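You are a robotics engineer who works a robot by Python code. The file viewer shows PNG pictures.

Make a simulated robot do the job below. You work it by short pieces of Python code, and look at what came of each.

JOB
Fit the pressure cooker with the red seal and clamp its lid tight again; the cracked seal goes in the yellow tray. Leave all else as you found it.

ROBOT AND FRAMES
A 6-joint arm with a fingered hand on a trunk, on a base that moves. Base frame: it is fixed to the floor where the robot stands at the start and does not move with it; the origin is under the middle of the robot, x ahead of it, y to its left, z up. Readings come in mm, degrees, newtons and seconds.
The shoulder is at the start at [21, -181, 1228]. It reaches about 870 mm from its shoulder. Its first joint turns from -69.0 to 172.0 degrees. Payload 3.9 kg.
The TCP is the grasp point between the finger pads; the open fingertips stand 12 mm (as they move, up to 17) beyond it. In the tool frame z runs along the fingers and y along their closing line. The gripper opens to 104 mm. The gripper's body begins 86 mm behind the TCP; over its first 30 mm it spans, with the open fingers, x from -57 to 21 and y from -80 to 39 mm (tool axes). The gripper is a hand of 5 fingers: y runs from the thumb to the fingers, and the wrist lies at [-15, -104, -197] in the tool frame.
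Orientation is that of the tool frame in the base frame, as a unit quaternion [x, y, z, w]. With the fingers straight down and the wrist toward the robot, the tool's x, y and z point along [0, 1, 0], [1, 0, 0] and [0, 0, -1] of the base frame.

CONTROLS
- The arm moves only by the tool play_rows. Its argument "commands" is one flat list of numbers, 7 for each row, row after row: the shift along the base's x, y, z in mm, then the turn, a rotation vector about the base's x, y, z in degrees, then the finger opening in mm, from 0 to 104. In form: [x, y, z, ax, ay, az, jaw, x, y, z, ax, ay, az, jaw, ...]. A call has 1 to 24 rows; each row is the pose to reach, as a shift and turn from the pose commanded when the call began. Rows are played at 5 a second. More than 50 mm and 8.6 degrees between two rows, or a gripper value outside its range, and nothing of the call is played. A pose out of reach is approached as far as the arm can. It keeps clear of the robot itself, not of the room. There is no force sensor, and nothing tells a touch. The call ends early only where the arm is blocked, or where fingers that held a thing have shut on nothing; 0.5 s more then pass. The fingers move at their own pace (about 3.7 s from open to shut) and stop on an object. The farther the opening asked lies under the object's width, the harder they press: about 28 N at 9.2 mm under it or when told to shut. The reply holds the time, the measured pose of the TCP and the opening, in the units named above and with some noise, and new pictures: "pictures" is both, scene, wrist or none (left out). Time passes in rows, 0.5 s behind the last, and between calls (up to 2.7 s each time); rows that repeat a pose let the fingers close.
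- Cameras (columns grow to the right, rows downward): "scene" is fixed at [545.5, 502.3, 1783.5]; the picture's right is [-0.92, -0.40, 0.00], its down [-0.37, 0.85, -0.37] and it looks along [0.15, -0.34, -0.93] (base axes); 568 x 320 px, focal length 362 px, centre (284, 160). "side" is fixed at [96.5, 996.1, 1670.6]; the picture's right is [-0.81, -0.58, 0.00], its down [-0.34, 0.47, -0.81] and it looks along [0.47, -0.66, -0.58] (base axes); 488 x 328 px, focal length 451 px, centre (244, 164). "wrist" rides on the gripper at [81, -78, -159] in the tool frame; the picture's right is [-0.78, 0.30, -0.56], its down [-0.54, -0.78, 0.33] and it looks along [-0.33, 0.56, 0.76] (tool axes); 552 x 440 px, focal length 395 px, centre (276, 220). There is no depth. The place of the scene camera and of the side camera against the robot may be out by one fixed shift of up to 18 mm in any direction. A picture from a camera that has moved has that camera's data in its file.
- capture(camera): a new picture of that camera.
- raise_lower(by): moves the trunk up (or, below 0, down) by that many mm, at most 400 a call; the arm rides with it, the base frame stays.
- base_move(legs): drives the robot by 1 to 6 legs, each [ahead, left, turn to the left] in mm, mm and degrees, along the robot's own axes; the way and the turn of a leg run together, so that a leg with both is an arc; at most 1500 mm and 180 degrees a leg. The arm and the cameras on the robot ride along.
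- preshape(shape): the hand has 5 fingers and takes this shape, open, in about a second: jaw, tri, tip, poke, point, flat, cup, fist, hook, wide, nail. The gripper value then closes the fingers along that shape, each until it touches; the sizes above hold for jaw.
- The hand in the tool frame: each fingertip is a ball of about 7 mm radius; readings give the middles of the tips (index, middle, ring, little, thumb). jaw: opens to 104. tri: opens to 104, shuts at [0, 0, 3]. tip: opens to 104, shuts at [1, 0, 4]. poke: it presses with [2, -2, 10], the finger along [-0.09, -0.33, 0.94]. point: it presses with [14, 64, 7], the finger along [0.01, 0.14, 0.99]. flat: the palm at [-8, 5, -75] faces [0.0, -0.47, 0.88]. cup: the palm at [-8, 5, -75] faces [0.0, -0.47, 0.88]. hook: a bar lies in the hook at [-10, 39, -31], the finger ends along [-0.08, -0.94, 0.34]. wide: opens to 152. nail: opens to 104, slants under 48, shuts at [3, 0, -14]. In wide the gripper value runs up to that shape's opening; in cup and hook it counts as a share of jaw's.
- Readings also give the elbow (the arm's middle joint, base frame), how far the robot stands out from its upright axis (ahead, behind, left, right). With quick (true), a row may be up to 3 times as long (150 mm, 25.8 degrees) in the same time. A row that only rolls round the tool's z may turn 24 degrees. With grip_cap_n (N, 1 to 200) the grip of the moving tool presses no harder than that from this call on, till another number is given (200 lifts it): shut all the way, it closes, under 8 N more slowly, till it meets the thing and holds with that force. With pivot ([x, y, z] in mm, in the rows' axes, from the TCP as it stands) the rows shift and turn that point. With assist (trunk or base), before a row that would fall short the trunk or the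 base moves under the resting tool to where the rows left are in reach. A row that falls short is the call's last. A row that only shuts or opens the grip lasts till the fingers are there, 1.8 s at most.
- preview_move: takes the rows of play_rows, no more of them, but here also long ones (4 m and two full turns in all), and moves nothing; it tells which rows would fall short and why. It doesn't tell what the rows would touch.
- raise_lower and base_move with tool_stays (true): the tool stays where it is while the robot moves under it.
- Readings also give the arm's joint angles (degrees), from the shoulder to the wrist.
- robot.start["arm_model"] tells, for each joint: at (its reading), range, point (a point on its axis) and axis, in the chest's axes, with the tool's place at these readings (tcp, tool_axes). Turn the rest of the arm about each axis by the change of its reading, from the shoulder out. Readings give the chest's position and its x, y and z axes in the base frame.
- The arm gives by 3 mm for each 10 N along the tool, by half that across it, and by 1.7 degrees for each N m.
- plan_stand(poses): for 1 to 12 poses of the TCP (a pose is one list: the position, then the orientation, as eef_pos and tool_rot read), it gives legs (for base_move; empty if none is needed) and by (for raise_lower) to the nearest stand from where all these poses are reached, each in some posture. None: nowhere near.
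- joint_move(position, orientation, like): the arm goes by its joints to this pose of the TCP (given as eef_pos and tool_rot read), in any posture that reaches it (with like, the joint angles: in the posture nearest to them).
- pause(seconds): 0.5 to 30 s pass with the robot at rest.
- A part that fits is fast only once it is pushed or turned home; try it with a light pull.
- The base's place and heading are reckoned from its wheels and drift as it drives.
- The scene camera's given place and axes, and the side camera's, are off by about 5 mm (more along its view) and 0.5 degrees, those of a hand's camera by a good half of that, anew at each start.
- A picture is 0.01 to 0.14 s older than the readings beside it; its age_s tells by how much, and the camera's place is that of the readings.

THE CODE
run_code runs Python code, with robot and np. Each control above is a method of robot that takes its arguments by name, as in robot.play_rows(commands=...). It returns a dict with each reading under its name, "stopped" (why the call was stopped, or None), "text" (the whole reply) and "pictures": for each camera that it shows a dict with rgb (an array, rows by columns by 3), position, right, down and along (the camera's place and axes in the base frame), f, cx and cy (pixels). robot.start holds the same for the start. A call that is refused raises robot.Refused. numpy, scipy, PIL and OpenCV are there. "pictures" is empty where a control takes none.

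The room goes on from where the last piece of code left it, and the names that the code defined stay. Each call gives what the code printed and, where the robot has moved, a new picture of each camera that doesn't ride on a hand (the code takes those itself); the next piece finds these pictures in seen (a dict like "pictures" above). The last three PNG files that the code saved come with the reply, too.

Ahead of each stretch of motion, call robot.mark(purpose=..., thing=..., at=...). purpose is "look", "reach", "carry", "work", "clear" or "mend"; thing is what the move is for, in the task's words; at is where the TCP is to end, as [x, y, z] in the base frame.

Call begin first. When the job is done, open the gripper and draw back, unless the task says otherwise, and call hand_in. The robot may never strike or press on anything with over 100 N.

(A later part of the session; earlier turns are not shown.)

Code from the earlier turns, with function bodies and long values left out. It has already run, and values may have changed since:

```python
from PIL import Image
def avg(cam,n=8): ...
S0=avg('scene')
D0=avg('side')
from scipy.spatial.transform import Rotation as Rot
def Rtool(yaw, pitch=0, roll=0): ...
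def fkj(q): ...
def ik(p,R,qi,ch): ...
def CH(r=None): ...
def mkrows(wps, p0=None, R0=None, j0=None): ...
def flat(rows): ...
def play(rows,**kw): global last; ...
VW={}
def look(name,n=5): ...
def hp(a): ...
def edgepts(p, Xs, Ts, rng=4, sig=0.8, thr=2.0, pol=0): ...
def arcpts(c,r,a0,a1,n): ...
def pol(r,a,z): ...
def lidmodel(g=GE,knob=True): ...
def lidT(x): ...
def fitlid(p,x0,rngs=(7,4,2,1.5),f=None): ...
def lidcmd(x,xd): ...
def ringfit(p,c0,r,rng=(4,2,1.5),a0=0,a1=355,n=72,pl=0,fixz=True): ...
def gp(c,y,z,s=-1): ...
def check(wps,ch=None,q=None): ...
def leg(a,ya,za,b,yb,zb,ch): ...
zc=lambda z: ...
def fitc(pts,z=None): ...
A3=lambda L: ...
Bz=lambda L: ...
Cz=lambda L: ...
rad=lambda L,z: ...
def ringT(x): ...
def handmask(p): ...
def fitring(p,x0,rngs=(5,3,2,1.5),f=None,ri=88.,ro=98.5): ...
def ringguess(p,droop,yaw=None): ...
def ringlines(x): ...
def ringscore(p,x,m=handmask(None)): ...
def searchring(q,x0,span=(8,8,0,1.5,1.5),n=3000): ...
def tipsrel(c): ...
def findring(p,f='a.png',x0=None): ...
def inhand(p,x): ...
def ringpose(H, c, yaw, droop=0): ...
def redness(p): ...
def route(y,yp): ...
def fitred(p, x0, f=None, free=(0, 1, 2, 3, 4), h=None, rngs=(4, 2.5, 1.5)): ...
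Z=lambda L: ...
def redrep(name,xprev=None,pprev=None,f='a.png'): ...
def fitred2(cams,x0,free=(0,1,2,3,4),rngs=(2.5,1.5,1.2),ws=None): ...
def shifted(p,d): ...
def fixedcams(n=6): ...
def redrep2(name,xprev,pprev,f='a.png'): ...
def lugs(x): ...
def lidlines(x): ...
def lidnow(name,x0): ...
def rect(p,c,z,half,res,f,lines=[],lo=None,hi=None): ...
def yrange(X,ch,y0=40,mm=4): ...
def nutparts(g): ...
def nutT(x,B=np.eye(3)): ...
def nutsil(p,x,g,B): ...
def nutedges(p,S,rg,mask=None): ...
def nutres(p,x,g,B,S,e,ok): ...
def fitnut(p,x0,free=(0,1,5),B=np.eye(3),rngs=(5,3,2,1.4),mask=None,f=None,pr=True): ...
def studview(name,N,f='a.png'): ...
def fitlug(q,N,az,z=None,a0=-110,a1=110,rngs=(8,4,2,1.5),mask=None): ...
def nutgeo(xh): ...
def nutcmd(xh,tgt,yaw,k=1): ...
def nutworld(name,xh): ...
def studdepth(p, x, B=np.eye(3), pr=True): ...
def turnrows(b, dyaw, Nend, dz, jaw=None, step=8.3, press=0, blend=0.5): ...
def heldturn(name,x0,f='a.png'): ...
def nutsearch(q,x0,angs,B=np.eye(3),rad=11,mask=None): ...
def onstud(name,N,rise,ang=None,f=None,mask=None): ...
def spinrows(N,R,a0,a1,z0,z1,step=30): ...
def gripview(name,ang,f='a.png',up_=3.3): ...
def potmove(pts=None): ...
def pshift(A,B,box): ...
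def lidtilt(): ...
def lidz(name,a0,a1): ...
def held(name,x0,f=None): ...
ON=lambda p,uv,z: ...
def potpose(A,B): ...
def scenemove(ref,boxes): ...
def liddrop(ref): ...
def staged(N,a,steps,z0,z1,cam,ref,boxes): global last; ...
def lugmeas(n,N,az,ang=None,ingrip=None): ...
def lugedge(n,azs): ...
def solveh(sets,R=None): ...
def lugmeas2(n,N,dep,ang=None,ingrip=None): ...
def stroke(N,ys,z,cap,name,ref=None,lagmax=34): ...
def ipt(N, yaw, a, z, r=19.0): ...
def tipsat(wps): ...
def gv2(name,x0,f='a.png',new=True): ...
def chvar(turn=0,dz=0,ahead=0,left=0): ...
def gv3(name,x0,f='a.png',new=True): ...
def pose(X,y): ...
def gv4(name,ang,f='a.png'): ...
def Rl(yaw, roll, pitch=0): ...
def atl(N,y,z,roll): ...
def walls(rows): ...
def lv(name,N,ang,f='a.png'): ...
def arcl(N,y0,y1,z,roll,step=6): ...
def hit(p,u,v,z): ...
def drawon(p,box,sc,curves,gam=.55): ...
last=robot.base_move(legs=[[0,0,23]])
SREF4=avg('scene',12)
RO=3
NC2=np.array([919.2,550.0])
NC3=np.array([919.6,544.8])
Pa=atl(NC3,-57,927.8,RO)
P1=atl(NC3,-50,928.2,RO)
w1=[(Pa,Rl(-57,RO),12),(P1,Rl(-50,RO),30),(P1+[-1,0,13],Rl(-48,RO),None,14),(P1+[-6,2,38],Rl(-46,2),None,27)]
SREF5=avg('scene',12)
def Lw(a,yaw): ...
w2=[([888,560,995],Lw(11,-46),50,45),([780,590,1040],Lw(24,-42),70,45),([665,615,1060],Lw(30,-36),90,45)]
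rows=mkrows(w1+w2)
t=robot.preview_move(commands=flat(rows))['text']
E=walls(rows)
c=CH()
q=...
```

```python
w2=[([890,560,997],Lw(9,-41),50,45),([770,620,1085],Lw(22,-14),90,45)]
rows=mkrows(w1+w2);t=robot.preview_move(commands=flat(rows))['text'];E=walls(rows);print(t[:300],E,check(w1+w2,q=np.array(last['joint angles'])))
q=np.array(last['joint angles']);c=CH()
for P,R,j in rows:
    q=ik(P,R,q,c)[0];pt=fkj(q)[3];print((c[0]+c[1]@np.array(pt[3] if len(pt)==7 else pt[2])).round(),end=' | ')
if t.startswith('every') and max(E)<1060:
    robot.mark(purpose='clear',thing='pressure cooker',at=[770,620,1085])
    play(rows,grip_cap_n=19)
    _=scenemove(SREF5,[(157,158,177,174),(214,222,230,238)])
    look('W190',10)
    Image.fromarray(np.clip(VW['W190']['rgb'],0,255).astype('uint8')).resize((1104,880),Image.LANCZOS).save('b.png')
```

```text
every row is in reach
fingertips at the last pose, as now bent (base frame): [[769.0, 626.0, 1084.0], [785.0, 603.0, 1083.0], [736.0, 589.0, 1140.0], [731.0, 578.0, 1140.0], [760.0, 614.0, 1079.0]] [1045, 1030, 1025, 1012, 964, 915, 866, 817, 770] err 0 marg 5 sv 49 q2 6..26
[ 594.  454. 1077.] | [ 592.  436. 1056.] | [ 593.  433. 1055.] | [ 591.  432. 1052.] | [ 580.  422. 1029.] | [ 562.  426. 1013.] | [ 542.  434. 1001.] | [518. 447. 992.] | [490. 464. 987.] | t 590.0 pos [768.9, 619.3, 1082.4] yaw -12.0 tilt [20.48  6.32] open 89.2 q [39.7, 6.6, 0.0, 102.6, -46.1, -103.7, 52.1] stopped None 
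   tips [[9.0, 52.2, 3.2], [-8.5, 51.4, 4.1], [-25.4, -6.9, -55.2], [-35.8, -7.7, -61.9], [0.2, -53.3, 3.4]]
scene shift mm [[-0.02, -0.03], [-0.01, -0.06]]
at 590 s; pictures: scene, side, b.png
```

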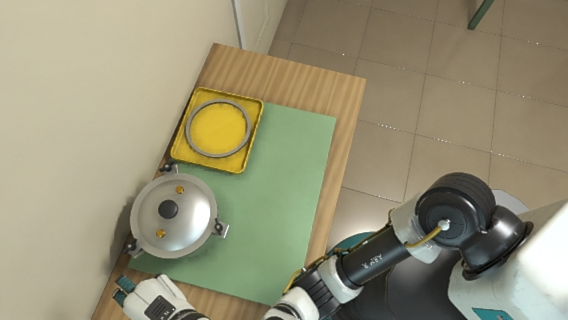

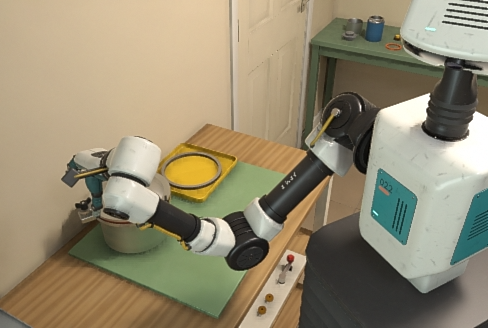

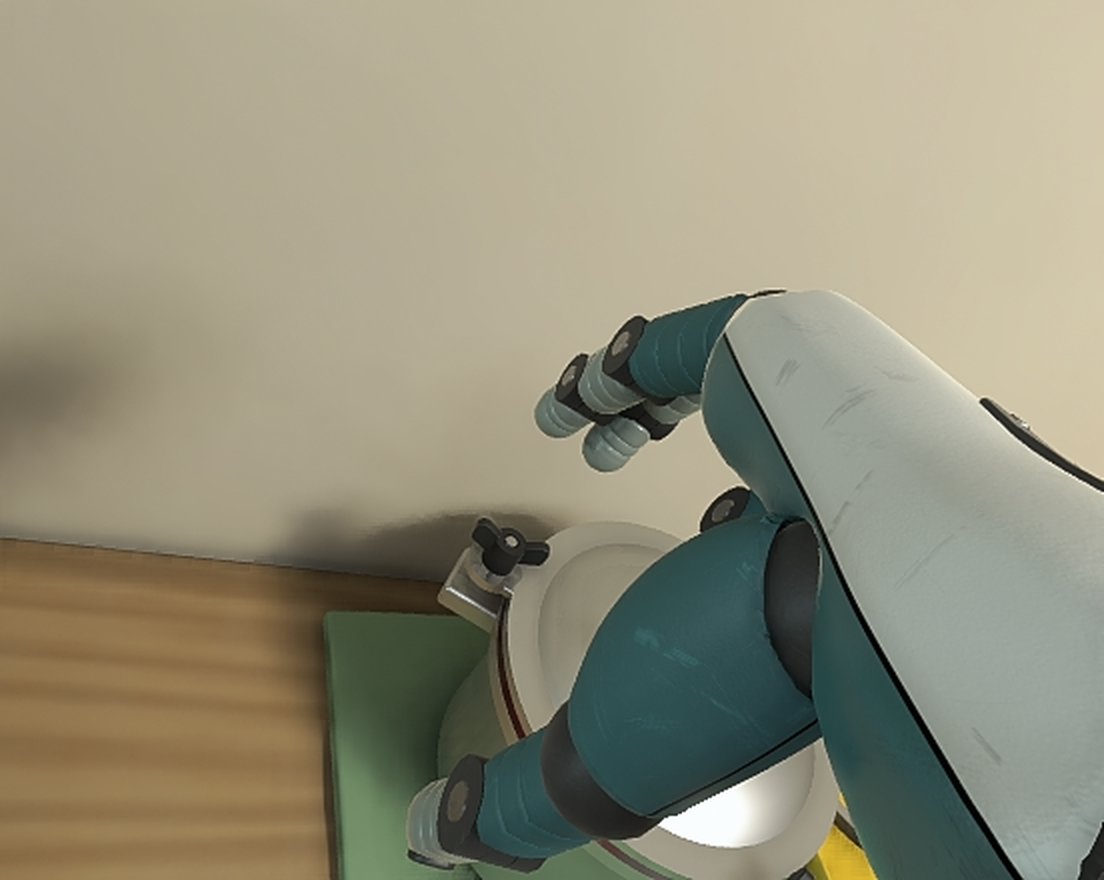

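```python
s=avg('scene',16);d=avg('side',16)
def crop(p,box,sc): 
    im=Image.fromarray(np.clip(p['rgb'],0,255).astype('uint8')).crop(box);return im.resize((im.width*sc,im.height*sc),Image.LANCZOS)
W=Image.new('RGB',(1440,720));W.paste(crop(S0,(105,70,345,310),3),(0,0));W.paste(crop(s,(105,70,345,310),3),(720,0));W.save('a.png')
W=Image.new('RGB',(1440,720));W.paste(crop(S0,(116,150,236,270),6),(0,0));W.paste(crop(s,(116,150,236,270),6),(720,0));W.save('b.png')
W=Image.new('RGB',(1476,660));W.paste(crop(D0,(0,0,488,328),1),(0,0));W.paste(crop(d,(0,0,488,328),1),(0,330));W.paste(crop(VW['W190'],(200,245,364,355),6),(490,0));W.save('c.png')
print('tray',pshift(S0,s,(250,95,270,112)),pshift(S0,s,(232,162,252,180)),'mat',pshift(S0,s,(322,110,342,126)))
```

```text
tray [-0.12 -0.1 ] [-0.25  0.01] mat [0.01 0.07]
at 590 s; pictures: a.png, b.png, c.png
```

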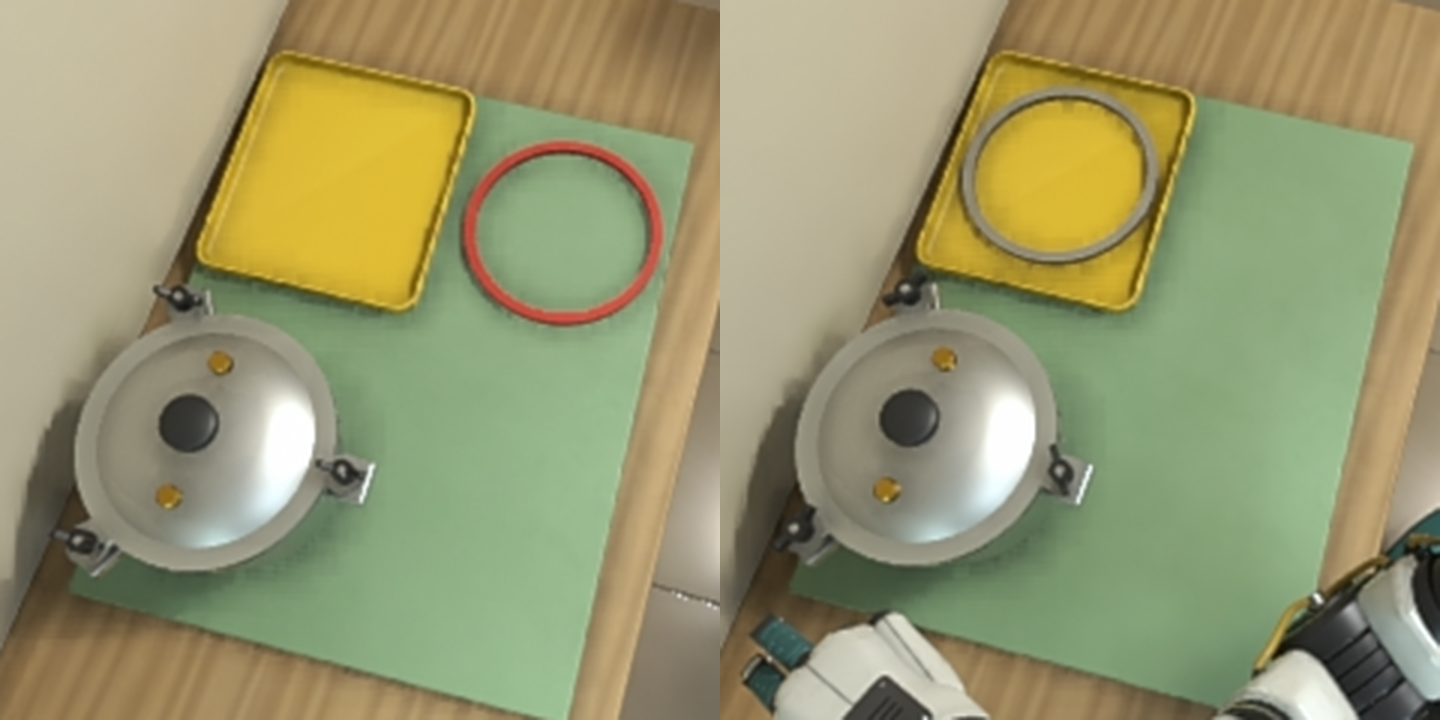

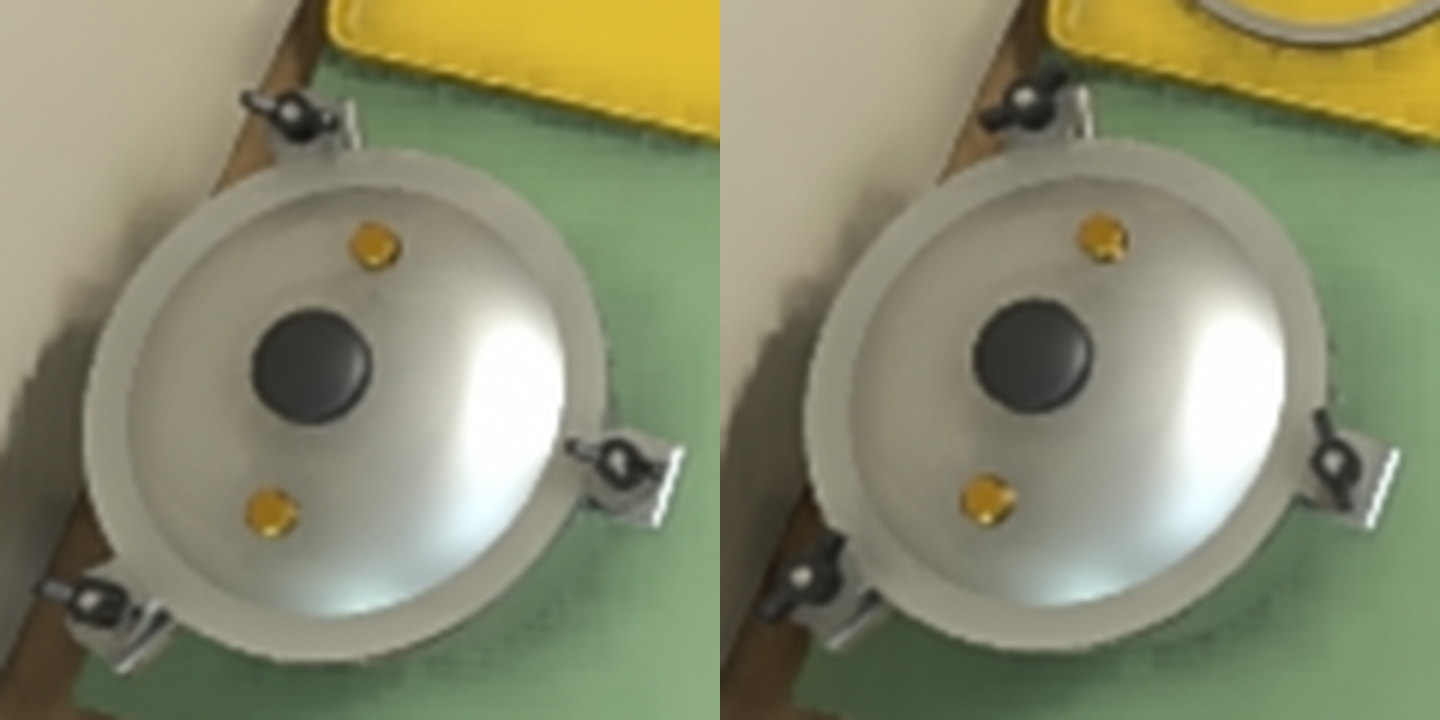

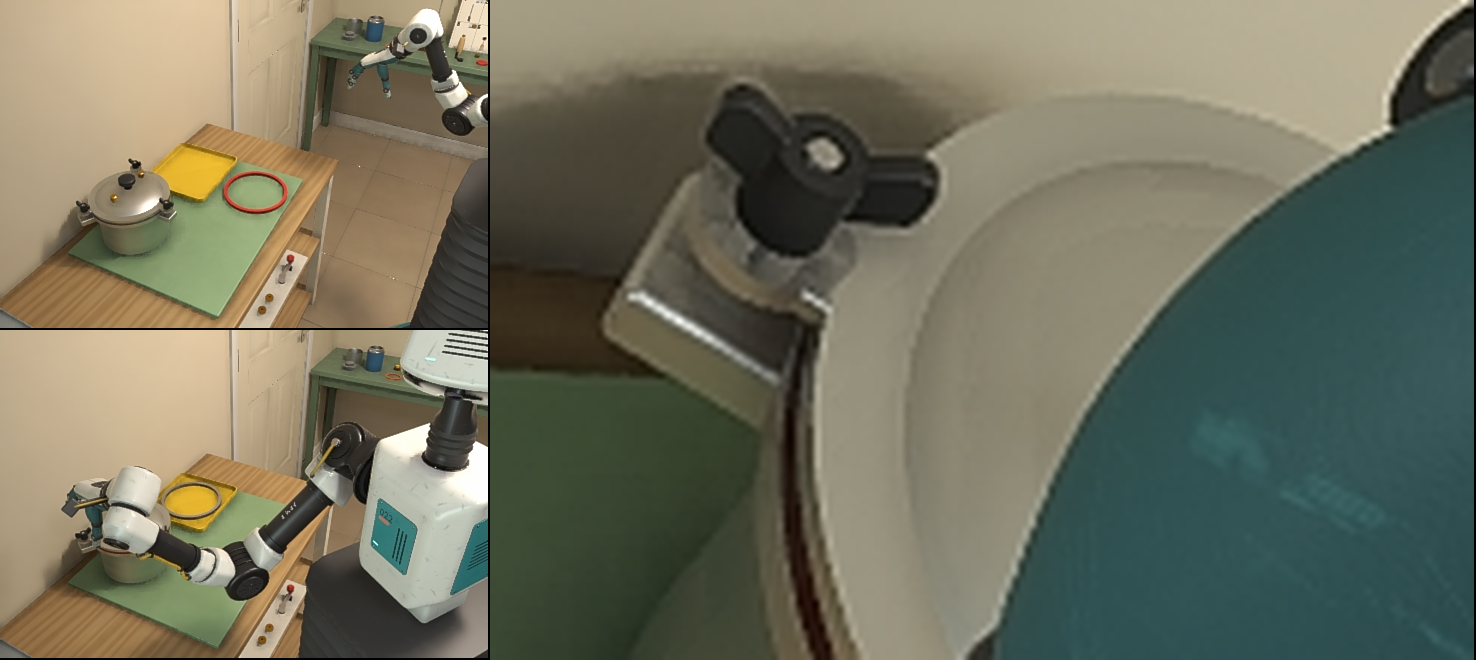

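Request:
hand_in()

```text
Handed in.
```

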